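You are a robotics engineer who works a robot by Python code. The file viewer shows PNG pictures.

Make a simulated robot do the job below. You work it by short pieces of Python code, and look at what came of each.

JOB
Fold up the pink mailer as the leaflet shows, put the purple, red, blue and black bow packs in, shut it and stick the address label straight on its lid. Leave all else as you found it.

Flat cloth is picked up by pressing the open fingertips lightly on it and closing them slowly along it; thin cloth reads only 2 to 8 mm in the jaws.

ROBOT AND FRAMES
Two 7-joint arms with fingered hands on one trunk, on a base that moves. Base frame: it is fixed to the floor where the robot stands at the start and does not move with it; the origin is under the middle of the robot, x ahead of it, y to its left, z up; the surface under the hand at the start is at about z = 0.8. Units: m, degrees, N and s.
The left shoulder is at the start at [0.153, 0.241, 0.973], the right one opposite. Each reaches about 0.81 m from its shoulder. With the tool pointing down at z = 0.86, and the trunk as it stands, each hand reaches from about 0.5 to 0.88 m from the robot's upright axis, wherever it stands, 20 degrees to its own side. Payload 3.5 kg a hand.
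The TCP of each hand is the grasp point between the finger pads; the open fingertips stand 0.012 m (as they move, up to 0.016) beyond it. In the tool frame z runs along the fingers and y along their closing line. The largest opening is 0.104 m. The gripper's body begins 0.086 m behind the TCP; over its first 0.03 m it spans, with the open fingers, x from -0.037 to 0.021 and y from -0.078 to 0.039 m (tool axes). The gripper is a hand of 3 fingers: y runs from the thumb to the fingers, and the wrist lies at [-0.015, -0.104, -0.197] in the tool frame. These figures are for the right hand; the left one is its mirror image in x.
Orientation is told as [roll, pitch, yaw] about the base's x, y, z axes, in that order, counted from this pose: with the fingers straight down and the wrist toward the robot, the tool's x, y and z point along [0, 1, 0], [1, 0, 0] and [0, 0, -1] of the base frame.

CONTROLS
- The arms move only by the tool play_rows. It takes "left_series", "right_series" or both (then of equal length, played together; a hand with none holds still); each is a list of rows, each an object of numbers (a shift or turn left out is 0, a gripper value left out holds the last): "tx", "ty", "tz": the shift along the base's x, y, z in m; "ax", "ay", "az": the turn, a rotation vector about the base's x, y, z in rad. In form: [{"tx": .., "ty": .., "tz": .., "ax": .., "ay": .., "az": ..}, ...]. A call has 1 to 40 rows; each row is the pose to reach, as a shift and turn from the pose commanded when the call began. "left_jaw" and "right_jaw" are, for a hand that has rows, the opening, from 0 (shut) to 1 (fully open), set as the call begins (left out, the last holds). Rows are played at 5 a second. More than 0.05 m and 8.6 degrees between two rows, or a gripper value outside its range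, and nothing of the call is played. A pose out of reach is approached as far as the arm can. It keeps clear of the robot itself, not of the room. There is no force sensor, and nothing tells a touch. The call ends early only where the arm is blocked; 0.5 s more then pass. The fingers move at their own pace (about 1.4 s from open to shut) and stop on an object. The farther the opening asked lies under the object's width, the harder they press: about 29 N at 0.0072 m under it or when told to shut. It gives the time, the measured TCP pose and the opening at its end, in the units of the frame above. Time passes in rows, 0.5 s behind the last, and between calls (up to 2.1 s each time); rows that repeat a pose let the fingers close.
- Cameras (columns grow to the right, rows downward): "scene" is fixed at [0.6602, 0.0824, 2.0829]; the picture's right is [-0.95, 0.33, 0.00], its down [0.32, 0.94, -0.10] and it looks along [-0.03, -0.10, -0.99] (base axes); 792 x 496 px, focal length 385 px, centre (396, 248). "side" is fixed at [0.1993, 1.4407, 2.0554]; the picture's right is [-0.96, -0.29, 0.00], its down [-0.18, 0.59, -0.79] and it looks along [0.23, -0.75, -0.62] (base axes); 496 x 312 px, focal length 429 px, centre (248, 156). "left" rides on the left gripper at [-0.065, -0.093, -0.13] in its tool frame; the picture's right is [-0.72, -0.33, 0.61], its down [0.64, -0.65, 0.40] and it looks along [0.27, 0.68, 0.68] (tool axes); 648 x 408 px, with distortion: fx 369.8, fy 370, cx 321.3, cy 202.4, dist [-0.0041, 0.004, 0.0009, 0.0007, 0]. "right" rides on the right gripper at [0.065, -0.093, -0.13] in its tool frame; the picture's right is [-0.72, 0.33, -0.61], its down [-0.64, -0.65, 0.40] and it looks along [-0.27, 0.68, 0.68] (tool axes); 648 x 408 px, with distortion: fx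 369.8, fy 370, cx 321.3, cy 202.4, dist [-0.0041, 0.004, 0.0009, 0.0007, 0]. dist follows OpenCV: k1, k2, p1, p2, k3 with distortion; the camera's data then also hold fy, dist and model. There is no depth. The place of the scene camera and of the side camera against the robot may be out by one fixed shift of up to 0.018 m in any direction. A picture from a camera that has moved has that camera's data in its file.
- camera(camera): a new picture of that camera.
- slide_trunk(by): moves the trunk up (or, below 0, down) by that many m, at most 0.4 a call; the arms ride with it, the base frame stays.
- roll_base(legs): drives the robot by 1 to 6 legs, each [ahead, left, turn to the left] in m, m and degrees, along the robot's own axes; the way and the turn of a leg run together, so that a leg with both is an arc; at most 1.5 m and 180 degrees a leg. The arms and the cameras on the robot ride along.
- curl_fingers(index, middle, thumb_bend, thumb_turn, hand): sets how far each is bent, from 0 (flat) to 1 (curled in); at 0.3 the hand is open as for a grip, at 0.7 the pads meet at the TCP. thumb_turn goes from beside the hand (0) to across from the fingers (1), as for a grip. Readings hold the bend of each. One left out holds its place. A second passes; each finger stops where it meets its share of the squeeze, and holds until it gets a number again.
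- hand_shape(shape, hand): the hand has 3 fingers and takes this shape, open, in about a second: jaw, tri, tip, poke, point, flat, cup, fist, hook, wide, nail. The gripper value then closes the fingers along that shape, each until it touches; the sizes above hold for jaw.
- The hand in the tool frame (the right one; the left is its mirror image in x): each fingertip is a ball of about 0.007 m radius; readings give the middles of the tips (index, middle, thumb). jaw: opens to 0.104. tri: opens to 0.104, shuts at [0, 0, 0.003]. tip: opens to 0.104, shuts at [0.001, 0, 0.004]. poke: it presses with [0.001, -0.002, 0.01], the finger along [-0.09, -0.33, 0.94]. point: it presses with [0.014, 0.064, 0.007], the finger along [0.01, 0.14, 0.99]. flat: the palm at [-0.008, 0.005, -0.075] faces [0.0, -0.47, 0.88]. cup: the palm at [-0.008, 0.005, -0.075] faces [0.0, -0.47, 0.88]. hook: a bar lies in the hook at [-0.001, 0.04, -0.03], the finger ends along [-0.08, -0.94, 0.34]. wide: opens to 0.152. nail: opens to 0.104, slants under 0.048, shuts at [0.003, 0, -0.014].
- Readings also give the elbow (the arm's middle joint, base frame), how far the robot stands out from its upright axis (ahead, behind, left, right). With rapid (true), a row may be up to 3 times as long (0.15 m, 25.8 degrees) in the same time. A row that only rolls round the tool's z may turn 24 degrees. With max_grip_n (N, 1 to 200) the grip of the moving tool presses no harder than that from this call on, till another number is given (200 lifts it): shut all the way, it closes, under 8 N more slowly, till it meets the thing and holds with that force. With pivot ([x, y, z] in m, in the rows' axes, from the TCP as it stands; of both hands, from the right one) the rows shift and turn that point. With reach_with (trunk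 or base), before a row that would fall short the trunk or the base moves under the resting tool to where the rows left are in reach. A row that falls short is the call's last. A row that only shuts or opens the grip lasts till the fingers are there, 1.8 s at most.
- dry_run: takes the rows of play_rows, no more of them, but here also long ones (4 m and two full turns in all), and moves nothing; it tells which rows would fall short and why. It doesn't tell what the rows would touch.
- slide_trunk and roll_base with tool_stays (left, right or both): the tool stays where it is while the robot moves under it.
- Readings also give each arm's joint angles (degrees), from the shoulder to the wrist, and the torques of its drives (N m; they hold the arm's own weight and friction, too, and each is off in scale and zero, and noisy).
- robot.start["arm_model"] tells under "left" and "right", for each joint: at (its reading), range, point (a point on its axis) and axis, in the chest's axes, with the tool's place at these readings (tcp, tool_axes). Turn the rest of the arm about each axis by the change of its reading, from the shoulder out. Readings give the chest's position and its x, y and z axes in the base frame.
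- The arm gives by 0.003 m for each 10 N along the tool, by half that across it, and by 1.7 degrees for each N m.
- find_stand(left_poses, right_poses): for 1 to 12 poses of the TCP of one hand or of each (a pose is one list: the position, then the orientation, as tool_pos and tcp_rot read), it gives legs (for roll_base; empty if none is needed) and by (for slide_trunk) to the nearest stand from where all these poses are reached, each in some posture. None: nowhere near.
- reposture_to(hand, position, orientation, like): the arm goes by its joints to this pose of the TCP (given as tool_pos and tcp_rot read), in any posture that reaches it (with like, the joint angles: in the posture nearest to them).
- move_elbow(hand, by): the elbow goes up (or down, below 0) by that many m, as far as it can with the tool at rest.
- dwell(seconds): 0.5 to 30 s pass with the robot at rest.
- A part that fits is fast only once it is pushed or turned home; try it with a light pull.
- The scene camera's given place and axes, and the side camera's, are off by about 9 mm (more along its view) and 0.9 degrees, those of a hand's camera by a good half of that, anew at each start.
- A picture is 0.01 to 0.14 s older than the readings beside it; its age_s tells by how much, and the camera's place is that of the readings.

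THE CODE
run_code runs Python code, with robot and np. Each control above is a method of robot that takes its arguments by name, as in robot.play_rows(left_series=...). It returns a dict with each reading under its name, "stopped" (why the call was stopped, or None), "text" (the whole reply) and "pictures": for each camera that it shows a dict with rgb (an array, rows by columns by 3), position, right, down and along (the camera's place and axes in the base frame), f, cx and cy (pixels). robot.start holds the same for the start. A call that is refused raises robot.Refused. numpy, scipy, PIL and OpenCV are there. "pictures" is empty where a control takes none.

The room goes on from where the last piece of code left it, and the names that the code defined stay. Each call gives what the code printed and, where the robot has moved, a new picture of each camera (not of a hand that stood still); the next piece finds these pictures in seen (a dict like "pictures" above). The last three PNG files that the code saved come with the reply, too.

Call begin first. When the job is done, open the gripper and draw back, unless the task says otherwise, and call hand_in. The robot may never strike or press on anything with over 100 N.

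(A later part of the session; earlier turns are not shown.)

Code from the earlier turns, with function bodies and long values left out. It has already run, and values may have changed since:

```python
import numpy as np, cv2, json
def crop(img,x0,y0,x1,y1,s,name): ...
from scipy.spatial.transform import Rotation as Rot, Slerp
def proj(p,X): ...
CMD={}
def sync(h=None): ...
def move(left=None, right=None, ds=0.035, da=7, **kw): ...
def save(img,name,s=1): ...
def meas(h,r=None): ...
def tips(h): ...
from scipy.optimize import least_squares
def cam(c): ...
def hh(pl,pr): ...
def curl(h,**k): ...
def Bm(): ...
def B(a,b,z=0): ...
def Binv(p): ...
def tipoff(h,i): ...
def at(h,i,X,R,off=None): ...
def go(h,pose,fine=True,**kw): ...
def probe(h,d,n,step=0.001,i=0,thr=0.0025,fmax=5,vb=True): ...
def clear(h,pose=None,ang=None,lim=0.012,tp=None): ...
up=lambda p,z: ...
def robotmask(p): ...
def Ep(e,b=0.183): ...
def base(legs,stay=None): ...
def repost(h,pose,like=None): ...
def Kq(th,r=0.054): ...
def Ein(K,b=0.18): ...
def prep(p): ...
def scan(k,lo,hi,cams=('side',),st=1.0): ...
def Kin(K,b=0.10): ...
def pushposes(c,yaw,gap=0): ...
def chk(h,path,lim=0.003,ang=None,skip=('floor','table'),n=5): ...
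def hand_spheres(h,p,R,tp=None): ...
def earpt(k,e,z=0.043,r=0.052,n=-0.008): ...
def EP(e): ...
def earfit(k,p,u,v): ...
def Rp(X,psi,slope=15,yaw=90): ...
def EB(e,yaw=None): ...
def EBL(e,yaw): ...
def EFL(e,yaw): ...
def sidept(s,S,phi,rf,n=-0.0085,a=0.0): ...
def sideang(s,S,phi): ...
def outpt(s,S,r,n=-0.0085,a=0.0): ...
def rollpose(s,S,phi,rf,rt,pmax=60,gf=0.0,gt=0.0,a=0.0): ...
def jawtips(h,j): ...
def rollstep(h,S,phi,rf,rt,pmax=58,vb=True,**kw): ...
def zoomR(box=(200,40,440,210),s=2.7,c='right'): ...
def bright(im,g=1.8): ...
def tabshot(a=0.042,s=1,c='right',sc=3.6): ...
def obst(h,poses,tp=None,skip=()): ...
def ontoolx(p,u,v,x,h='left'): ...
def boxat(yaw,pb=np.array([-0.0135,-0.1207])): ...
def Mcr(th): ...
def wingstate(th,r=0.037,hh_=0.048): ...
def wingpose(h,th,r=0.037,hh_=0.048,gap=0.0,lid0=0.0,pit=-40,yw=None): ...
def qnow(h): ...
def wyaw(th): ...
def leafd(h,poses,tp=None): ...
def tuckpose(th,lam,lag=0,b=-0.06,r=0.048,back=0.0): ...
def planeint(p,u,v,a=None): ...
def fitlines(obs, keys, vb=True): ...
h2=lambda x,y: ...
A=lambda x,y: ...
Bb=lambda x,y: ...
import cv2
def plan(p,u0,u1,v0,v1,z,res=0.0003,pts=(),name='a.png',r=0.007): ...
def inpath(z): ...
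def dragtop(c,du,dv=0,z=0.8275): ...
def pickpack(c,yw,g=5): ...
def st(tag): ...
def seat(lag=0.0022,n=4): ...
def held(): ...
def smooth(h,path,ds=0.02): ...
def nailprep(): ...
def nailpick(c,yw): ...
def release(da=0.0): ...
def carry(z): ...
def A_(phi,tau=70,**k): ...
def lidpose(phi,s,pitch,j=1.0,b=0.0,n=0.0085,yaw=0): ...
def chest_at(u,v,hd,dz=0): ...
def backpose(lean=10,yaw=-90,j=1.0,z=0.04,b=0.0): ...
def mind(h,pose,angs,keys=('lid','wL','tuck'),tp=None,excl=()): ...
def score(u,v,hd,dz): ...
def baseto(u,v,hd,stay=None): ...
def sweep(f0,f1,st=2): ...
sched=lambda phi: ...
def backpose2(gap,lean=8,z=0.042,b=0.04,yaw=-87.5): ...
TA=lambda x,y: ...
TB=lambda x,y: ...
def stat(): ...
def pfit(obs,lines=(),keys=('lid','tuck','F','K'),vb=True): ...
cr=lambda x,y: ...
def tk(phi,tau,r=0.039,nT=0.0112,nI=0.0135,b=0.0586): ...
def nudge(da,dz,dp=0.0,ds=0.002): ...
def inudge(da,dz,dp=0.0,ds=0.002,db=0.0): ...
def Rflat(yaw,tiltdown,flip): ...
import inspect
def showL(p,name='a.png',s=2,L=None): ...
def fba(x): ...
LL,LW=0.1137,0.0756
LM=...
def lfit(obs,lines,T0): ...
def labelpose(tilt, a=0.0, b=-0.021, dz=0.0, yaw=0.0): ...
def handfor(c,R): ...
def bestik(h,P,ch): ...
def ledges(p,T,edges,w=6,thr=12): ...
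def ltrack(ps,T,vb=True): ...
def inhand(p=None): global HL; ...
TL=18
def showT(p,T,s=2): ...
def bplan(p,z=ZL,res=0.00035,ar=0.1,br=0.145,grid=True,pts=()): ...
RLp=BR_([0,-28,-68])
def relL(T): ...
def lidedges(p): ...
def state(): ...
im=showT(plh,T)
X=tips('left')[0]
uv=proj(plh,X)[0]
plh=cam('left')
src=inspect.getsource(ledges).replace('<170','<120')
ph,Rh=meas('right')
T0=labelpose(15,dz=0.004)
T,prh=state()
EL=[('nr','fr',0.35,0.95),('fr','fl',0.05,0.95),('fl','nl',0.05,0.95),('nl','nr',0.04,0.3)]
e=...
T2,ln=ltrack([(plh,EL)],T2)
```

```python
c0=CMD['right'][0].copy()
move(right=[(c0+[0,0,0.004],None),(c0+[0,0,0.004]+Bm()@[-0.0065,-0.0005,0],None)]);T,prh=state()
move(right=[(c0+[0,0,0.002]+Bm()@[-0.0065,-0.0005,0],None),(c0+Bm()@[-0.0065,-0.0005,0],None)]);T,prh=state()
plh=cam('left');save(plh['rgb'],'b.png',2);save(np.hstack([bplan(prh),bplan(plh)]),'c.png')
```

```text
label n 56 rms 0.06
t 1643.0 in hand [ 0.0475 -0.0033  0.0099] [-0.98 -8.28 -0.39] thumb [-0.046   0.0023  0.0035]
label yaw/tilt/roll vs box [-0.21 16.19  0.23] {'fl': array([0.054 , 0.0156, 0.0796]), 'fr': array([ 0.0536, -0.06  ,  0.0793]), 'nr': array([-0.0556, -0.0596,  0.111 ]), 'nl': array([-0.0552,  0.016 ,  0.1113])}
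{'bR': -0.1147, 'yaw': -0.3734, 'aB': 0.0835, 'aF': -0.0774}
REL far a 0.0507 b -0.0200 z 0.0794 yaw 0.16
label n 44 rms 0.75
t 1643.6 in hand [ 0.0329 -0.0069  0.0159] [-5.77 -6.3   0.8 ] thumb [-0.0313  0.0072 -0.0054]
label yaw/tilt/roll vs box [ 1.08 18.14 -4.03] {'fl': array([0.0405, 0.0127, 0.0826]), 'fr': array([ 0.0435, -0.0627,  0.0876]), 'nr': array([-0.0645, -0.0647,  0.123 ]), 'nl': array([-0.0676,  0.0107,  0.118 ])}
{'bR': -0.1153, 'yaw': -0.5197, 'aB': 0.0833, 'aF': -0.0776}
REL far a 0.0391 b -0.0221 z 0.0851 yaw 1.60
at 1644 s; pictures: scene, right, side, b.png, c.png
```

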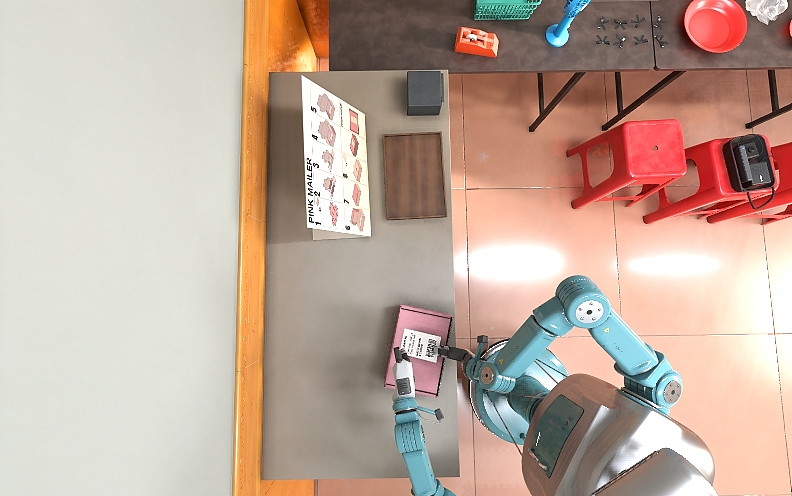

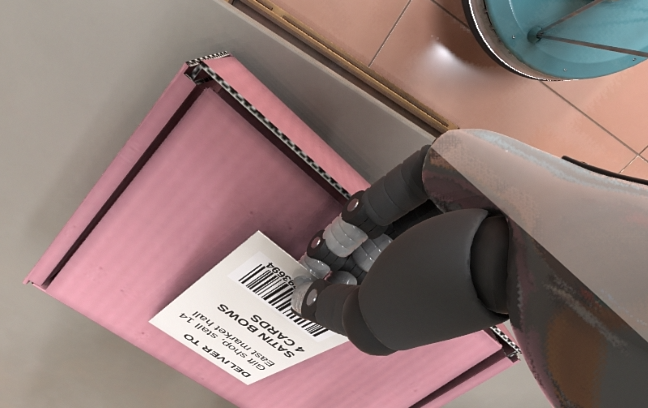

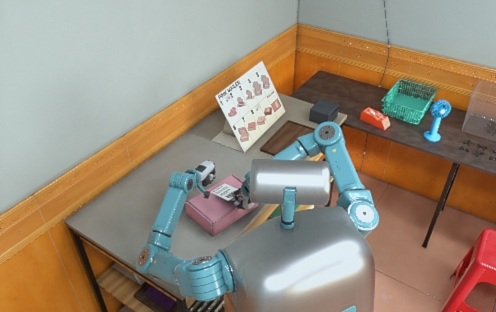

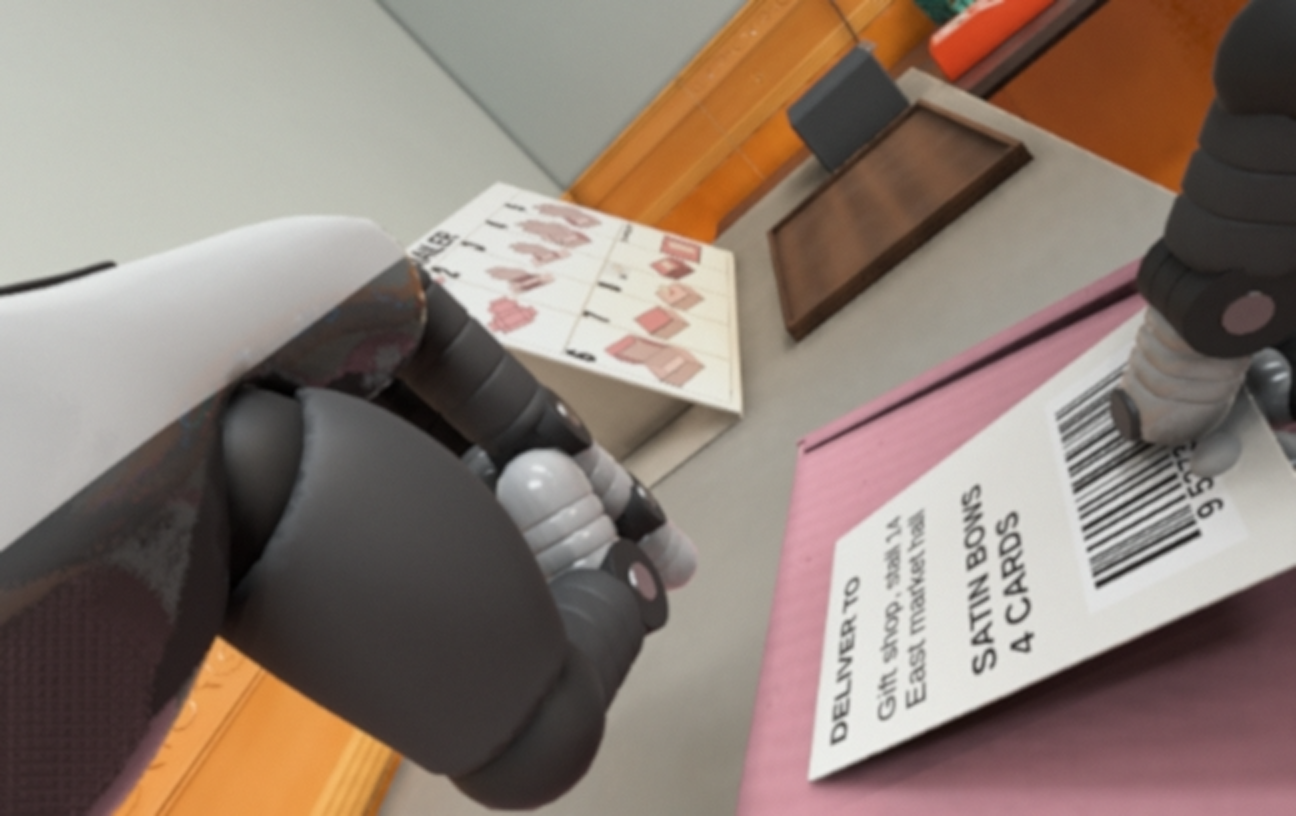

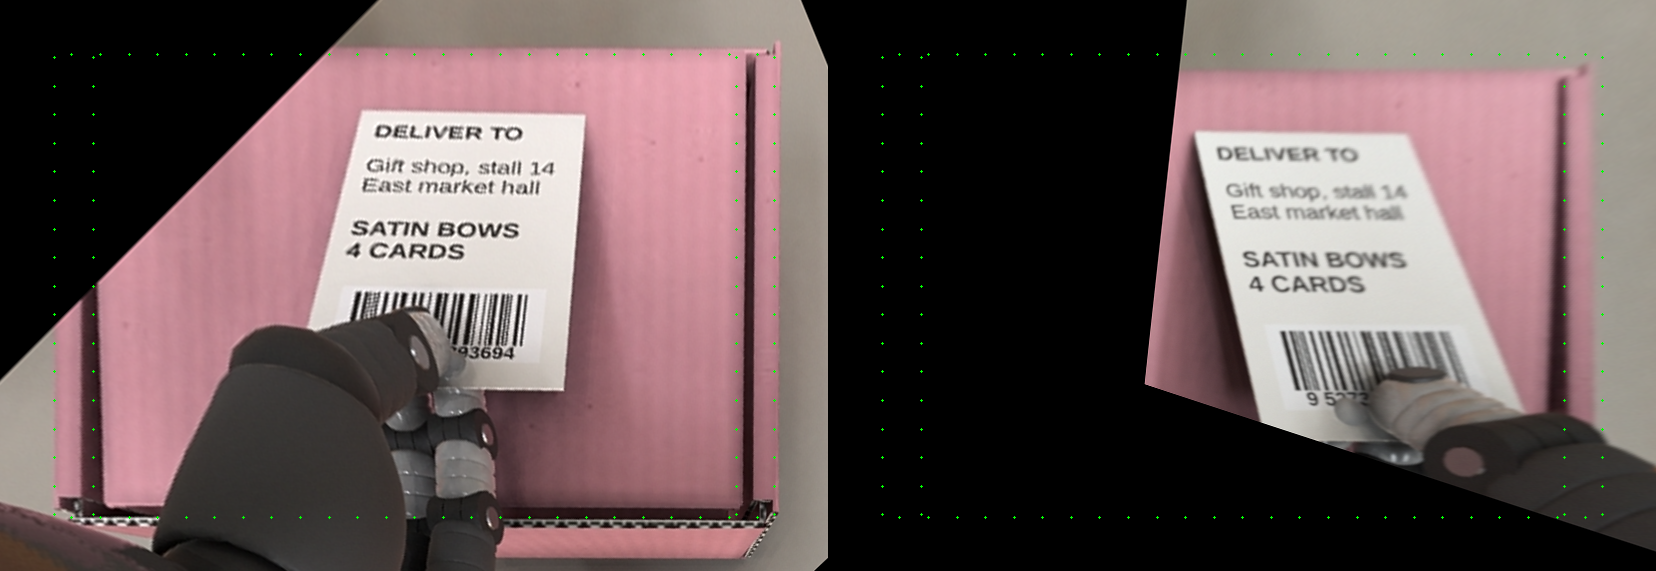

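```python
def ltrack(ps,T,vb=True,ws=(4,3,2)):
    for w in ws:
        ln=sum([ledges(p,T,E,w) for p,E in ps],[])
        def TT(x): return T[0]+x[:3]/1000,Rot.from_rotvec(np.radians(x[3:])).as_matrix()@T[1]
        def f(x):
            c,R=TT(x);r=[]
            for p,k1,k2,uv in ln:
                a,b=proj(p,np.array([c+R@LM[k1],c+R@LM[k2]]));d=(b-a)/np.linalg.norm(b-a);e=uv-a;r.append(d[0]*e[1]-d[1]*e[0])
            return np.r_[r,x[:3]*0.02,x[3:]*0.01]
        s=least_squares(f,np.zeros(6),loss='soft_l1',f_scale=0.4);T=TT(s.x)
    if vb: print('label n',len(ln),'rms %.2f'%np.sqrt(np.mean(s.fun[:-6]**2)))
    return T,ln
ph,Rh=meas('right')
T,e=lfit([(prh,'nr',(259,230.5)),(prh,'fr',(149,320.5)),(prh,'fl',(246.5,385))],[(prh,'fl','nl',(348,340)),(prh,'nr','nl',(297,260))],labelpose(15,dz=0.004));print(e)
HL=(Rh.T@(T[0]-ph),Rh.T@T[1]);T,prh=state()
far=T[0]+T[1]@np.array([LL/2,0,0]);Rz=Rot.from_euler('z',0.5,degrees=True).as_matrix()
move(right=(far+Rz@(CMD['right'][0]-far),Rz@CMD['right'][1]))
go('left',at('left',0,B(0.0485,-0.022,0.099),RLp))
T,prh=state();print('left tip',Binv(tips('left')[0]),'in label',((tips('left')[0]-T[0])@T[1]).round(4),'hh',hh(CMD['left'],CMD['right']))
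plh=cam('left');save(prh['rgb'],'a.png',2);save(plh['rgb'],'b.png',2);save(np.hstack([bplan(prh),bplan(plh)]),'c.png')
```

```text
0.3126914377598352
label n 56 rms 0.06
t 1643.6 in hand [ 0.0479 -0.0039  0.0111] [ -0.59 -10.14  -0.4 ] thumb [-0.0457  0.0028  0.0034]
label yaw/tilt/roll vs box [-0.26 14.33  0.61] {'fl': array([0.055 , 0.0148, 0.0786]), 'fr': array([ 0.0545, -0.0608,  0.0778]), 'nr': array([-0.0557, -0.0603,  0.106 ]), 'nl': array([-0.0551,  0.0153,  0.1067])}
{'bR': -0.1153, 'yaw': -0.5191, 'aB': 0.0833, 'aF': -0.0776}
REL far a 0.0519 b -0.0202 z 0.0782 yaw 0.26
label n 56 rms 0.07
t 1644.9 in hand [ 0.0472 -0.0019  0.011 ] [ -0.   -10.24   0.42] thumb [-0.0449  0.0015  0.0034]
label yaw/tilt/roll vs box [ 0.98 14.12  1.5 ] {'fl': array([0.0537, 0.0167, 0.079 ]), 'fr': array([ 0.0545, -0.0589,  0.0771]), 'nr': array([-0.0557, -0.0608,  0.1048]), 'nl': array([-0.0565,  0.0148,  0.1067])}
{'bR': -0.1135, 'yaw': -0.435, 'aB': 0.0823, 'aF': -0.0778}
REL far a 0.0519 b -0.0202 z 0.0781 yaw 1.41
left tip [ 0.0494 -0.0226  0.0997] in label [ 0.0469 -0.0009  0.0199] hh 0.06699052295575497
at 1645 s; pictures: scene, left, side, a.png, b.png, c.png
```

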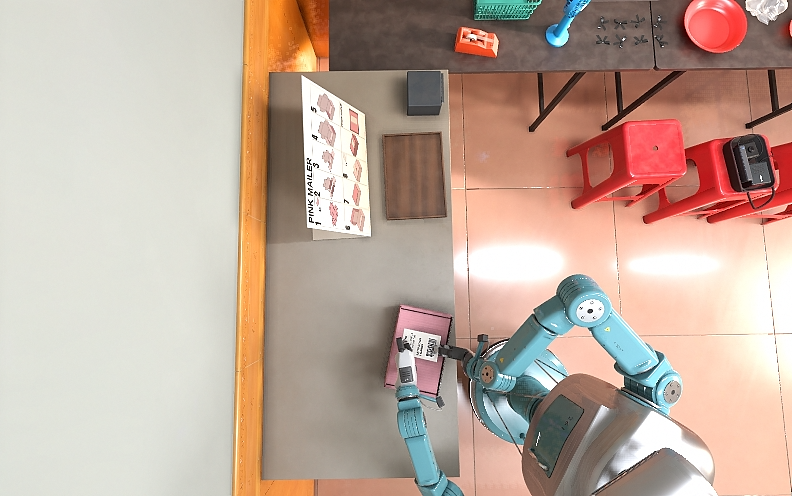

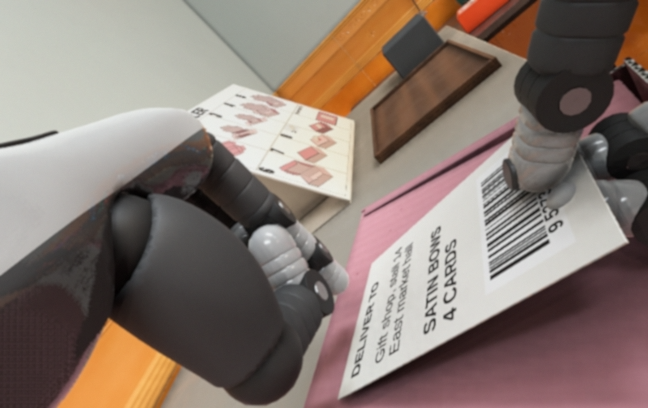

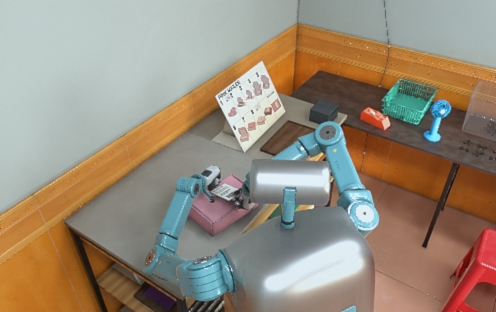

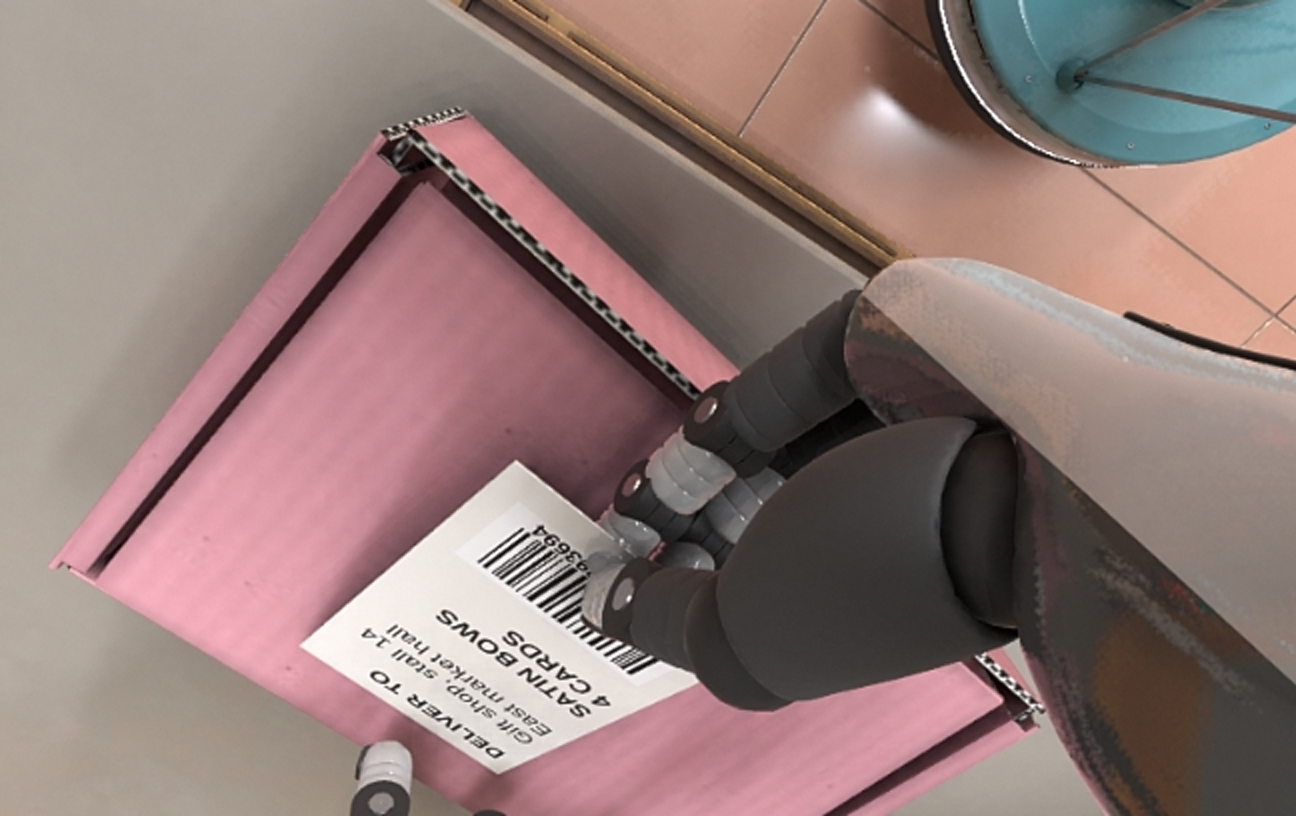

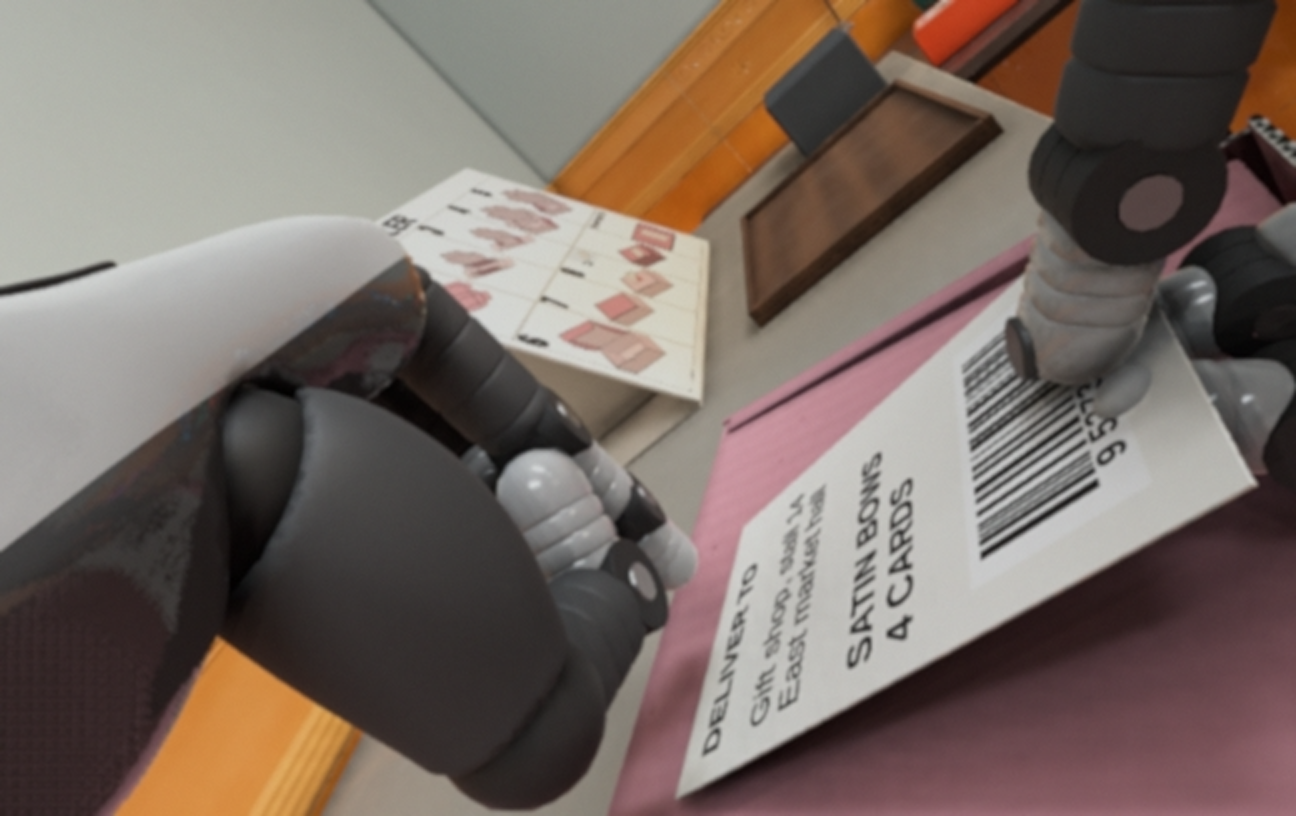

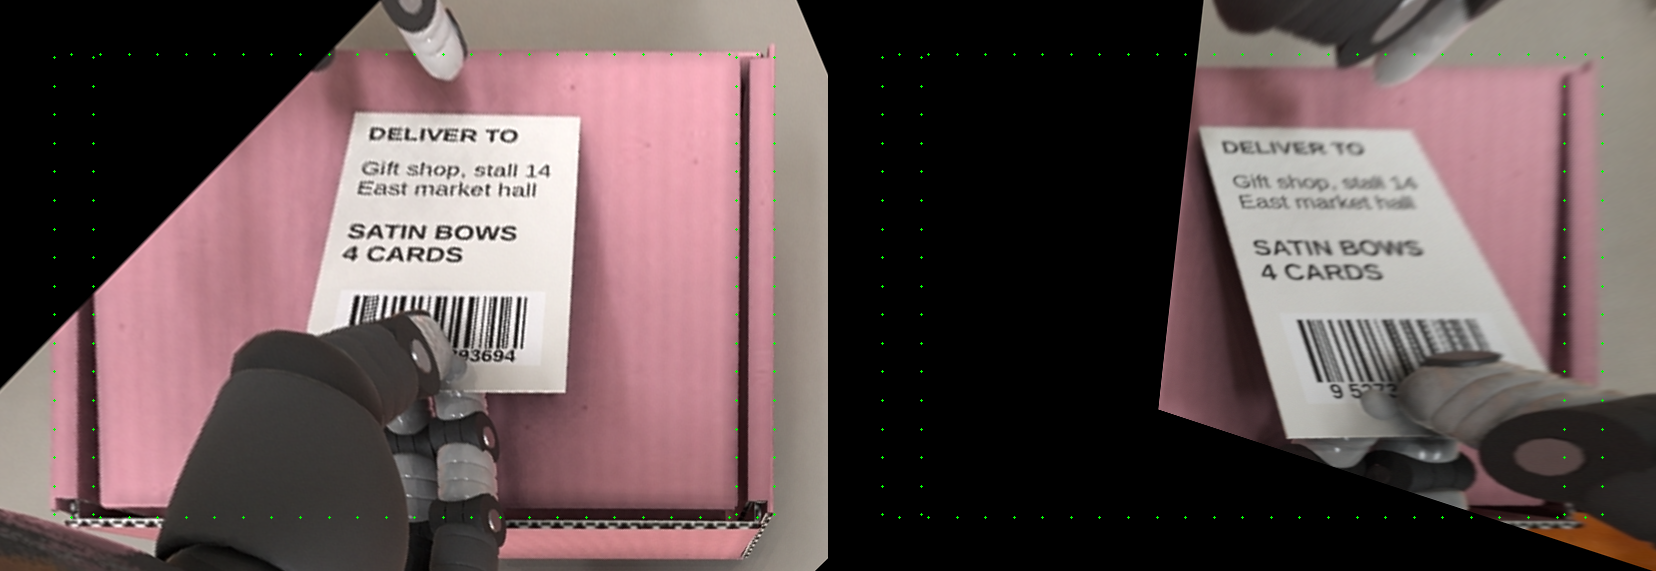

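```python
T2,e=lfit([(plh,'fr',h2(744,525)),(plh,'fl',h2(676,798)),(plh,'nl',h2(1257,485))],[(plh,'fr','nr',h2(1020,277)),(plh,'nl','nr',h2(1190,357))],T);T2,ln=ltrack([(plh,EL)],T2);relL(T2)
def trim(T,dyaw,droll=0,da=0,db=0,dz=0):
    far=T[0]+T[1]@np.array([LL/2,0,0]);Rr=Rot.from_euler('z',dyaw,degrees=True).as_matrix()@Rot.from_rotvec(T[1][:,0]*np.radians(droll)).as_matrix()
    return (far+Rr@(CMD['right'][0]-far)+Bm()@[da,db,dz],Rr@CMD['right'][1])
P=trim(T,-1.2,-1.2,0.0005,-0.0005)
move(right=[P,P]);T,prh=state()
plh=cam('left');T2,ln=ltrack([(plh,EL)],T2,ws=(8,4,2));relL(T2)
save(plh['rgb'],'b.png',2);save(np.hstack([bplan(prh),bplan(plh)]),'c.png')
```

```text
label n 55 rms 0.16
label yaw/tilt/roll vs box [ 1.27 14.65  1.4 ] {'fl': array([0.0535, 0.0171, 0.0749]), 'fr': array([ 0.0547, -0.0585,  0.0731]), 'nr': array([-0.0552, -0.0609,  0.1018]), 'nl': array([-0.0564,  0.0147,  0.1036])}
label n 56 rms 0.07
t 1645.3 in hand [ 0.0489 -0.0023  0.0106] [ 0.13 -9.65 -0.09] thumb [-0.0465  0.0015  0.0037]
label yaw/tilt/roll vs box [-0.18 14.55  0.39] {'fl': array([0.0559, 0.0156, 0.0786]), 'fr': array([ 0.0556, -0.06  ,  0.0781]), 'nr': array([-0.0545, -0.0596,  0.1066]), 'nl': array([-0.0541,  0.016 ,  0.1071])}
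{'bR': -0.115, 'yaw': -0.5215, 'aB': 0.0847, 'aF': -0.0816}
REL far a 0.0542 b -0.0197 z 0.0783 yaw 0.34
label n 55 rms 0.20
label yaw/tilt/roll vs box [ 0.38 14.96  0.3 ] {'fl': array([0.0546, 0.0174, 0.0735]), 'fr': array([ 0.055 , -0.0582,  0.0731]), 'nr': array([-0.0549, -0.0589,  0.1024]), 'nl': array([-0.0553,  0.0167,  0.1028])}
at 1645 s; pictures: scene, side, b.png, c.png
```

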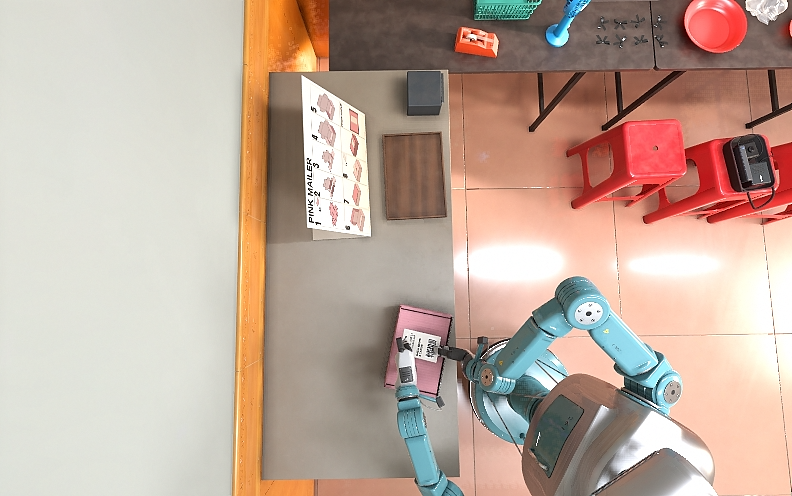

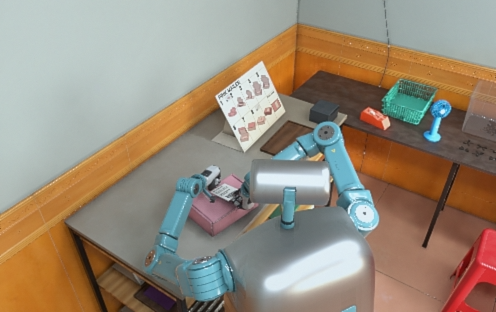

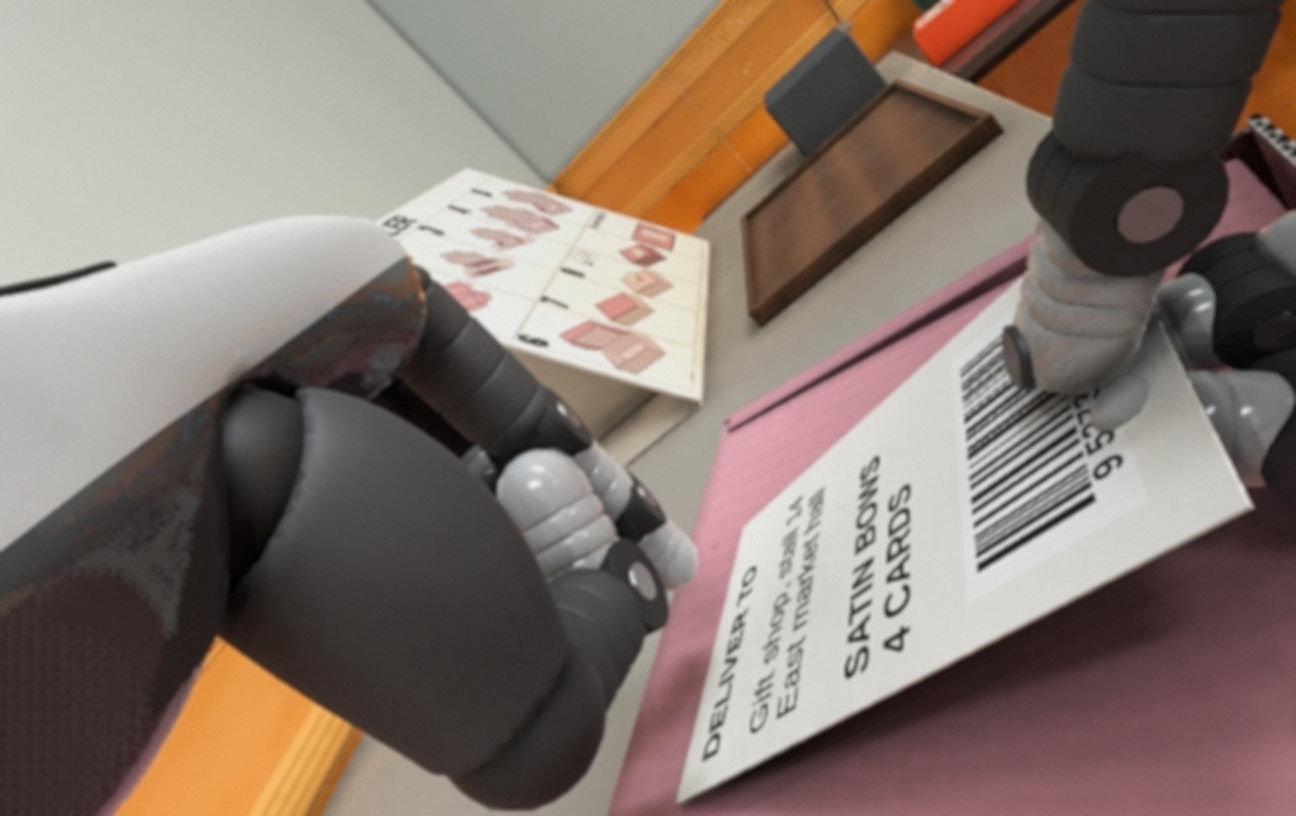

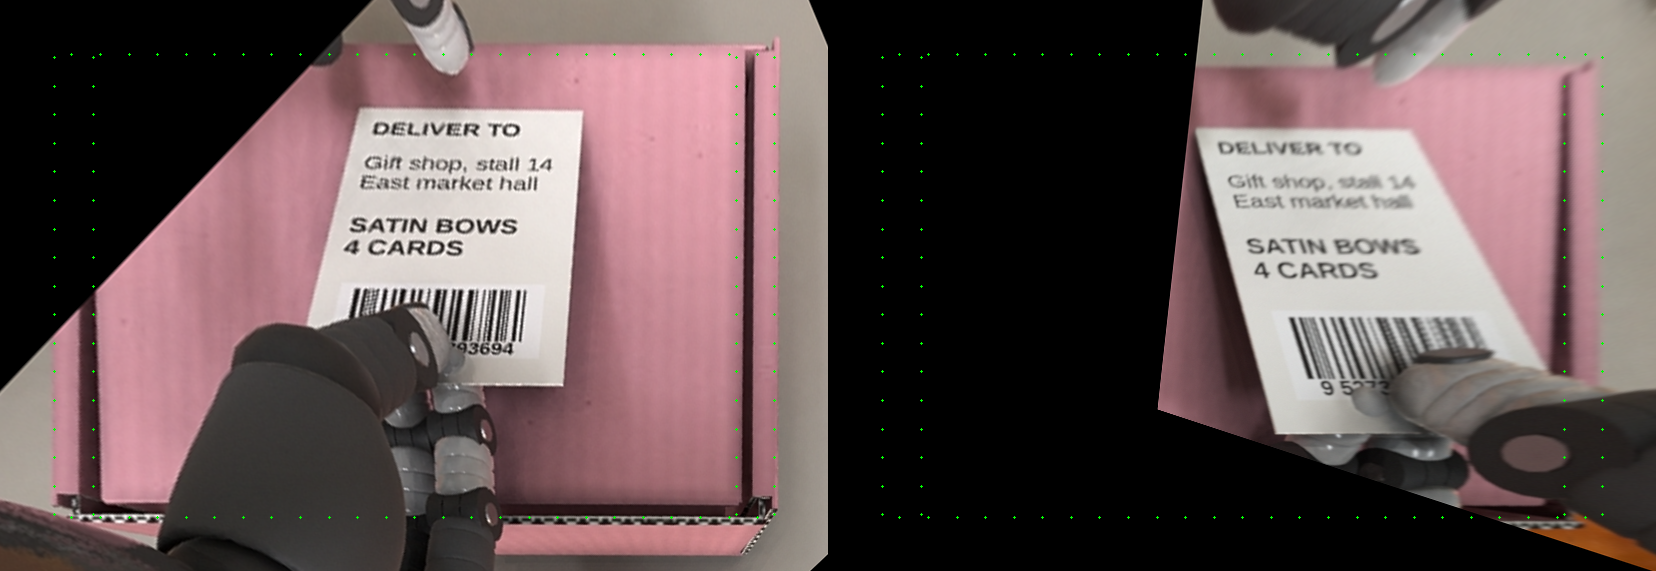

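```python
sync('left')
move(left=at('left',0,B(0.0465,-0.0215,0.093),RLp));print(Binv(tips('left')[0]))
sync('left')
probe('left',[0,0,-1],10,step=0.0015,thr=0.003,fmax=5)
print('cmd tip',Binv(CMD['left'][0]+CMD['left'][1]@tipoff('left',0)),'tip',Binv(tips('left')[0]))
T,prh=state()
plh=cam('left');save(prh['rgb'],'a.png',2);save(plh['rgb'],'b.png',2);save(np.hstack([bplan(prh),bplan(plh)]),'c.png')
```

```text
[ 0.0468 -0.021   0.0934]
0 tip [0.578  0.4511 0.8918] lag -0.0016 F [-0.5  1.3  0.5]
1 tip [0.5777 0.4506 0.8903] lag -0.0016 F [-0.5  2.   1. ]
2 tip [0.5781 0.4516 0.8895] lag -0.0009 F [ 0.4 -0.4 -0.5]
3 tip [0.5758 0.4521 0.8883] lag -0.0006 F [ 0.1  0.9 -0. ]
4 tip [0.5767 0.4519 0.886 ] lag -0.0014 F [-0.4  1.4  0.7]
5 tip [0.5772 0.4512 0.8853] lag -0.0006 F [-0.3  2.1  1.3]
6 tip [0.5765 0.4513 0.8838] lag -0.0006 F [-0.1  0.5  2.4]
7 tip [0.5778 0.4515 0.8848] lag 0.0019 F [0.1 1.1 3.3]
8 tip [0.5763 0.4513 0.8833] lag 0.0019 F [0.2 2.5 6. ]
cmd tip [ 0.0462 -0.0218  0.0808] tip [ 0.0458 -0.0207  0.0818]
label n 47 rms 0.14
t 1650.7 in hand [ 0.0491 -0.0021  0.0104] [-0.32 -9.56 -0.01] thumb [-0.0473  0.0019  0.0042]
label yaw/tilt/roll vs box [-0.09 14.74 -0.03] {'fl': array([0.0557, 0.0156, 0.0778]), 'fr': array([ 0.0556, -0.06  ,  0.0779]), 'nr': array([-0.0544, -0.0598,  0.1068]), 'nl': array([-0.0543,  0.0158,  0.1068])}
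{'bR': -0.115, 'yaw': -0.5014, 'aB': 0.0844, 'aF': -0.0817}
REL far a 0.0543 b -0.0197 z 0.0779 yaw 0.41
at 1651 s; pictures: scene, left, side, a.png, b.png, c.png
```

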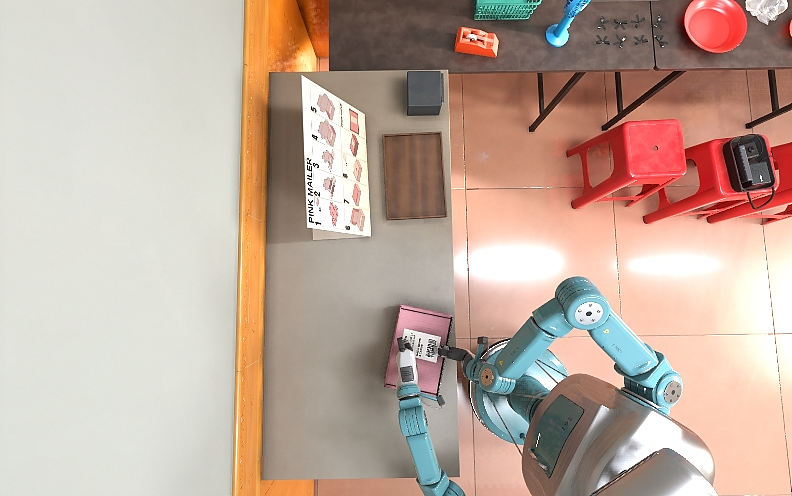

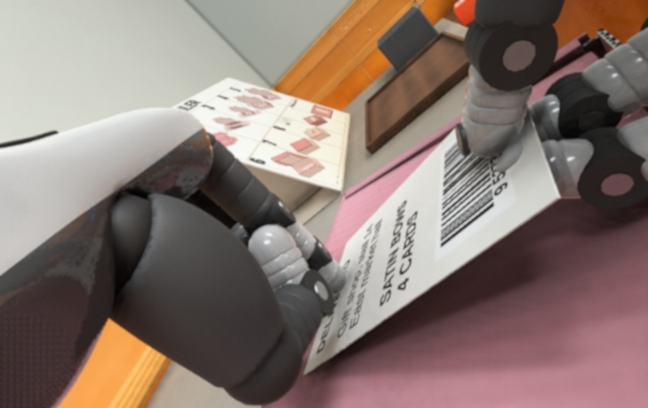

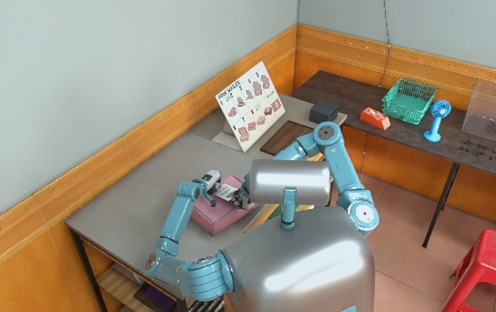

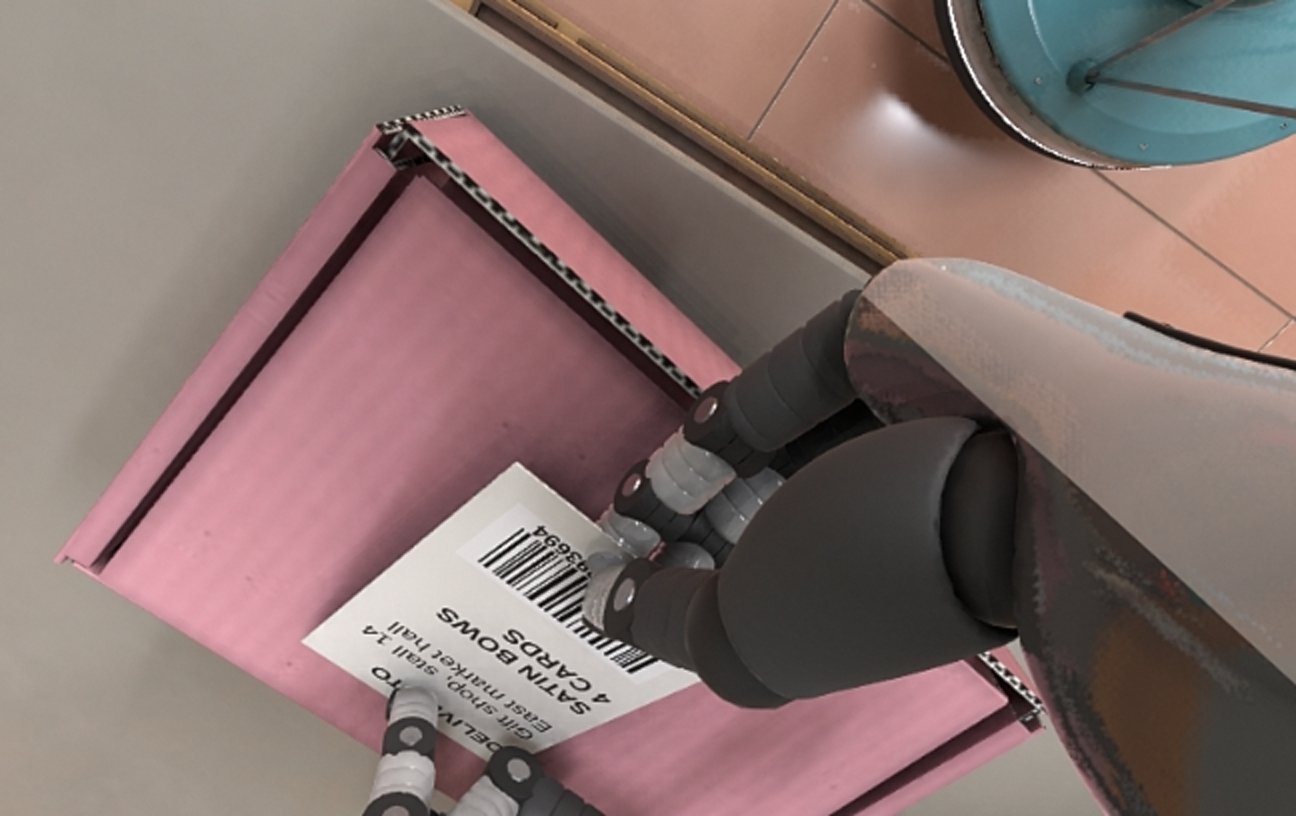

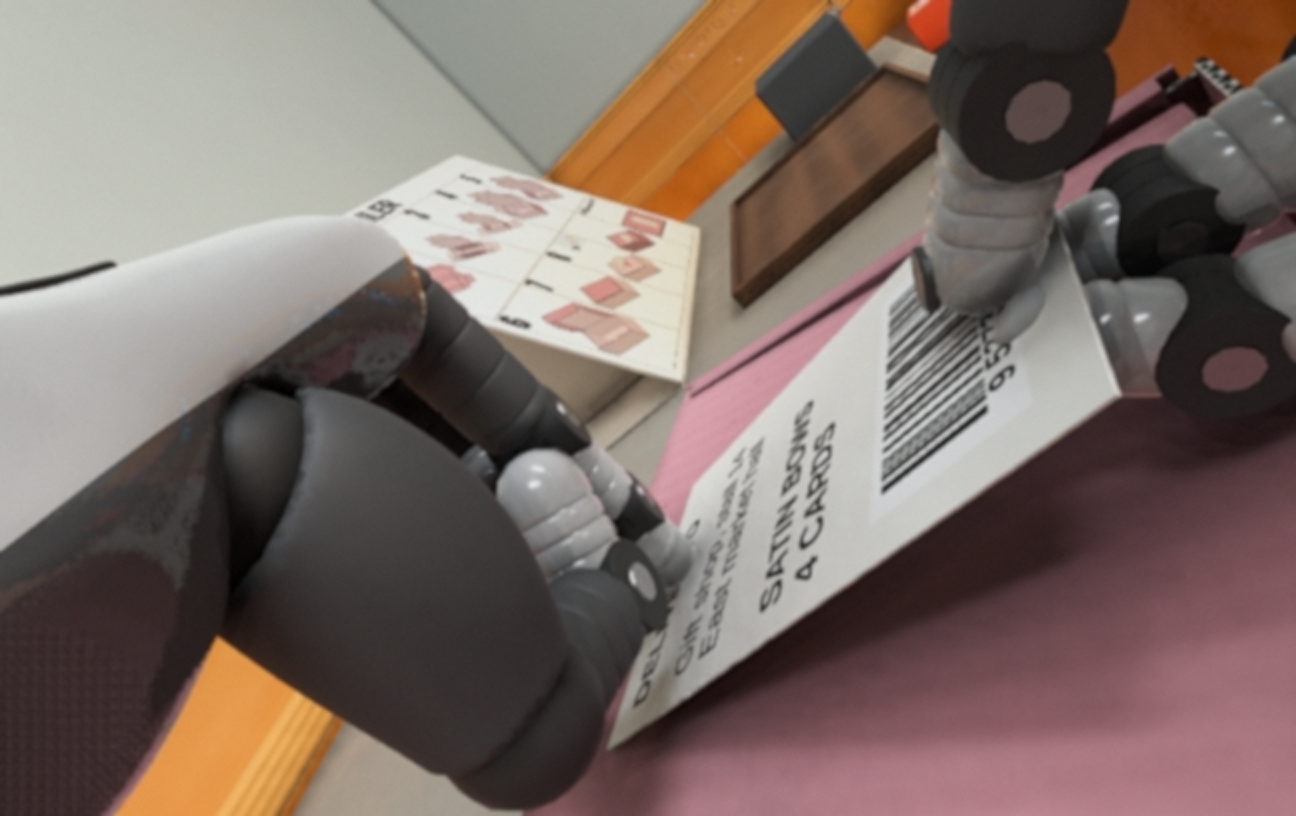

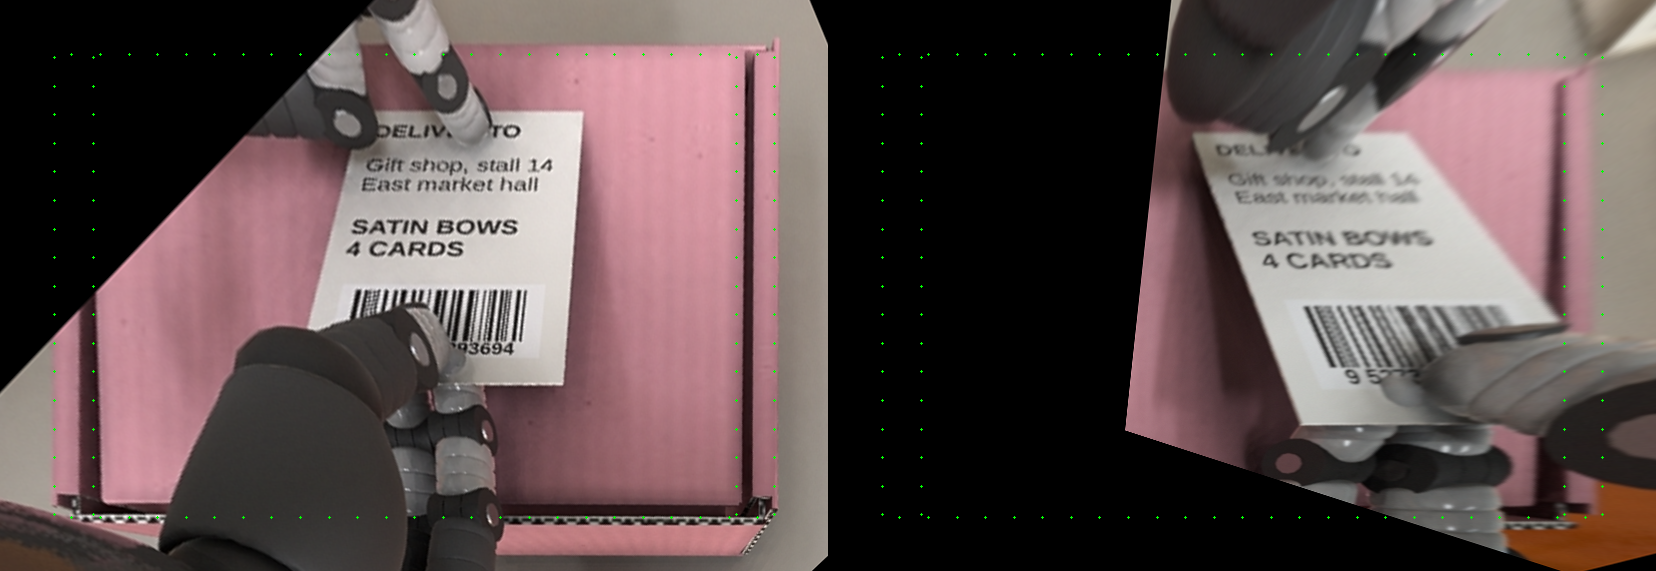

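```python
cl=CMD['left'];cr=CMD['right']
curl('right',thumb_bend=0.58)
print('CMD left kept',np.allclose(cl[0],CMD['left'][0]));CMD['left']=cl
print([Binv(x).round(4) for x in tips('right')],Binv(tips('left')[0]))
T,prh=state()
plh=cam('left');save(prh['rgb'],'a.png',2);save(plh['rgb'],'b.png',2)
```

```text
CMD left kept True
[array([-0.0464, -0.026 ,  0.0978]), array([-0.0469, -0.0096,  0.097 ]), array([-0.0355, -0.019 ,  0.1257])] [ 0.0466 -0.0209  0.082 ]
label n 43 rms 0.08
t 1651.9 in hand [ 0.0494 -0.0021  0.011 ] [-0.36 -8.69  0.12] thumb [-0.044   0.0032  0.0217]
label yaw/tilt/roll vs box [-0.06 15.51 -0.01] {'fl': array([0.0559, 0.0156, 0.0778]), 'fr': array([ 0.0558, -0.06  ,  0.0778]), 'nr': array([-0.0538, -0.0599,  0.1082]), 'nl': array([-0.0537,  0.0157,  0.1082])}
{'bR': -0.115, 'yaw': -0.5029, 'aB': 0.0845, 'aF': -0.0816}
REL far a 0.0544 b -0.0197 z 0.0778 yaw 0.44
at 1652 s; pictures: scene, right, side, a.png, b.png
```

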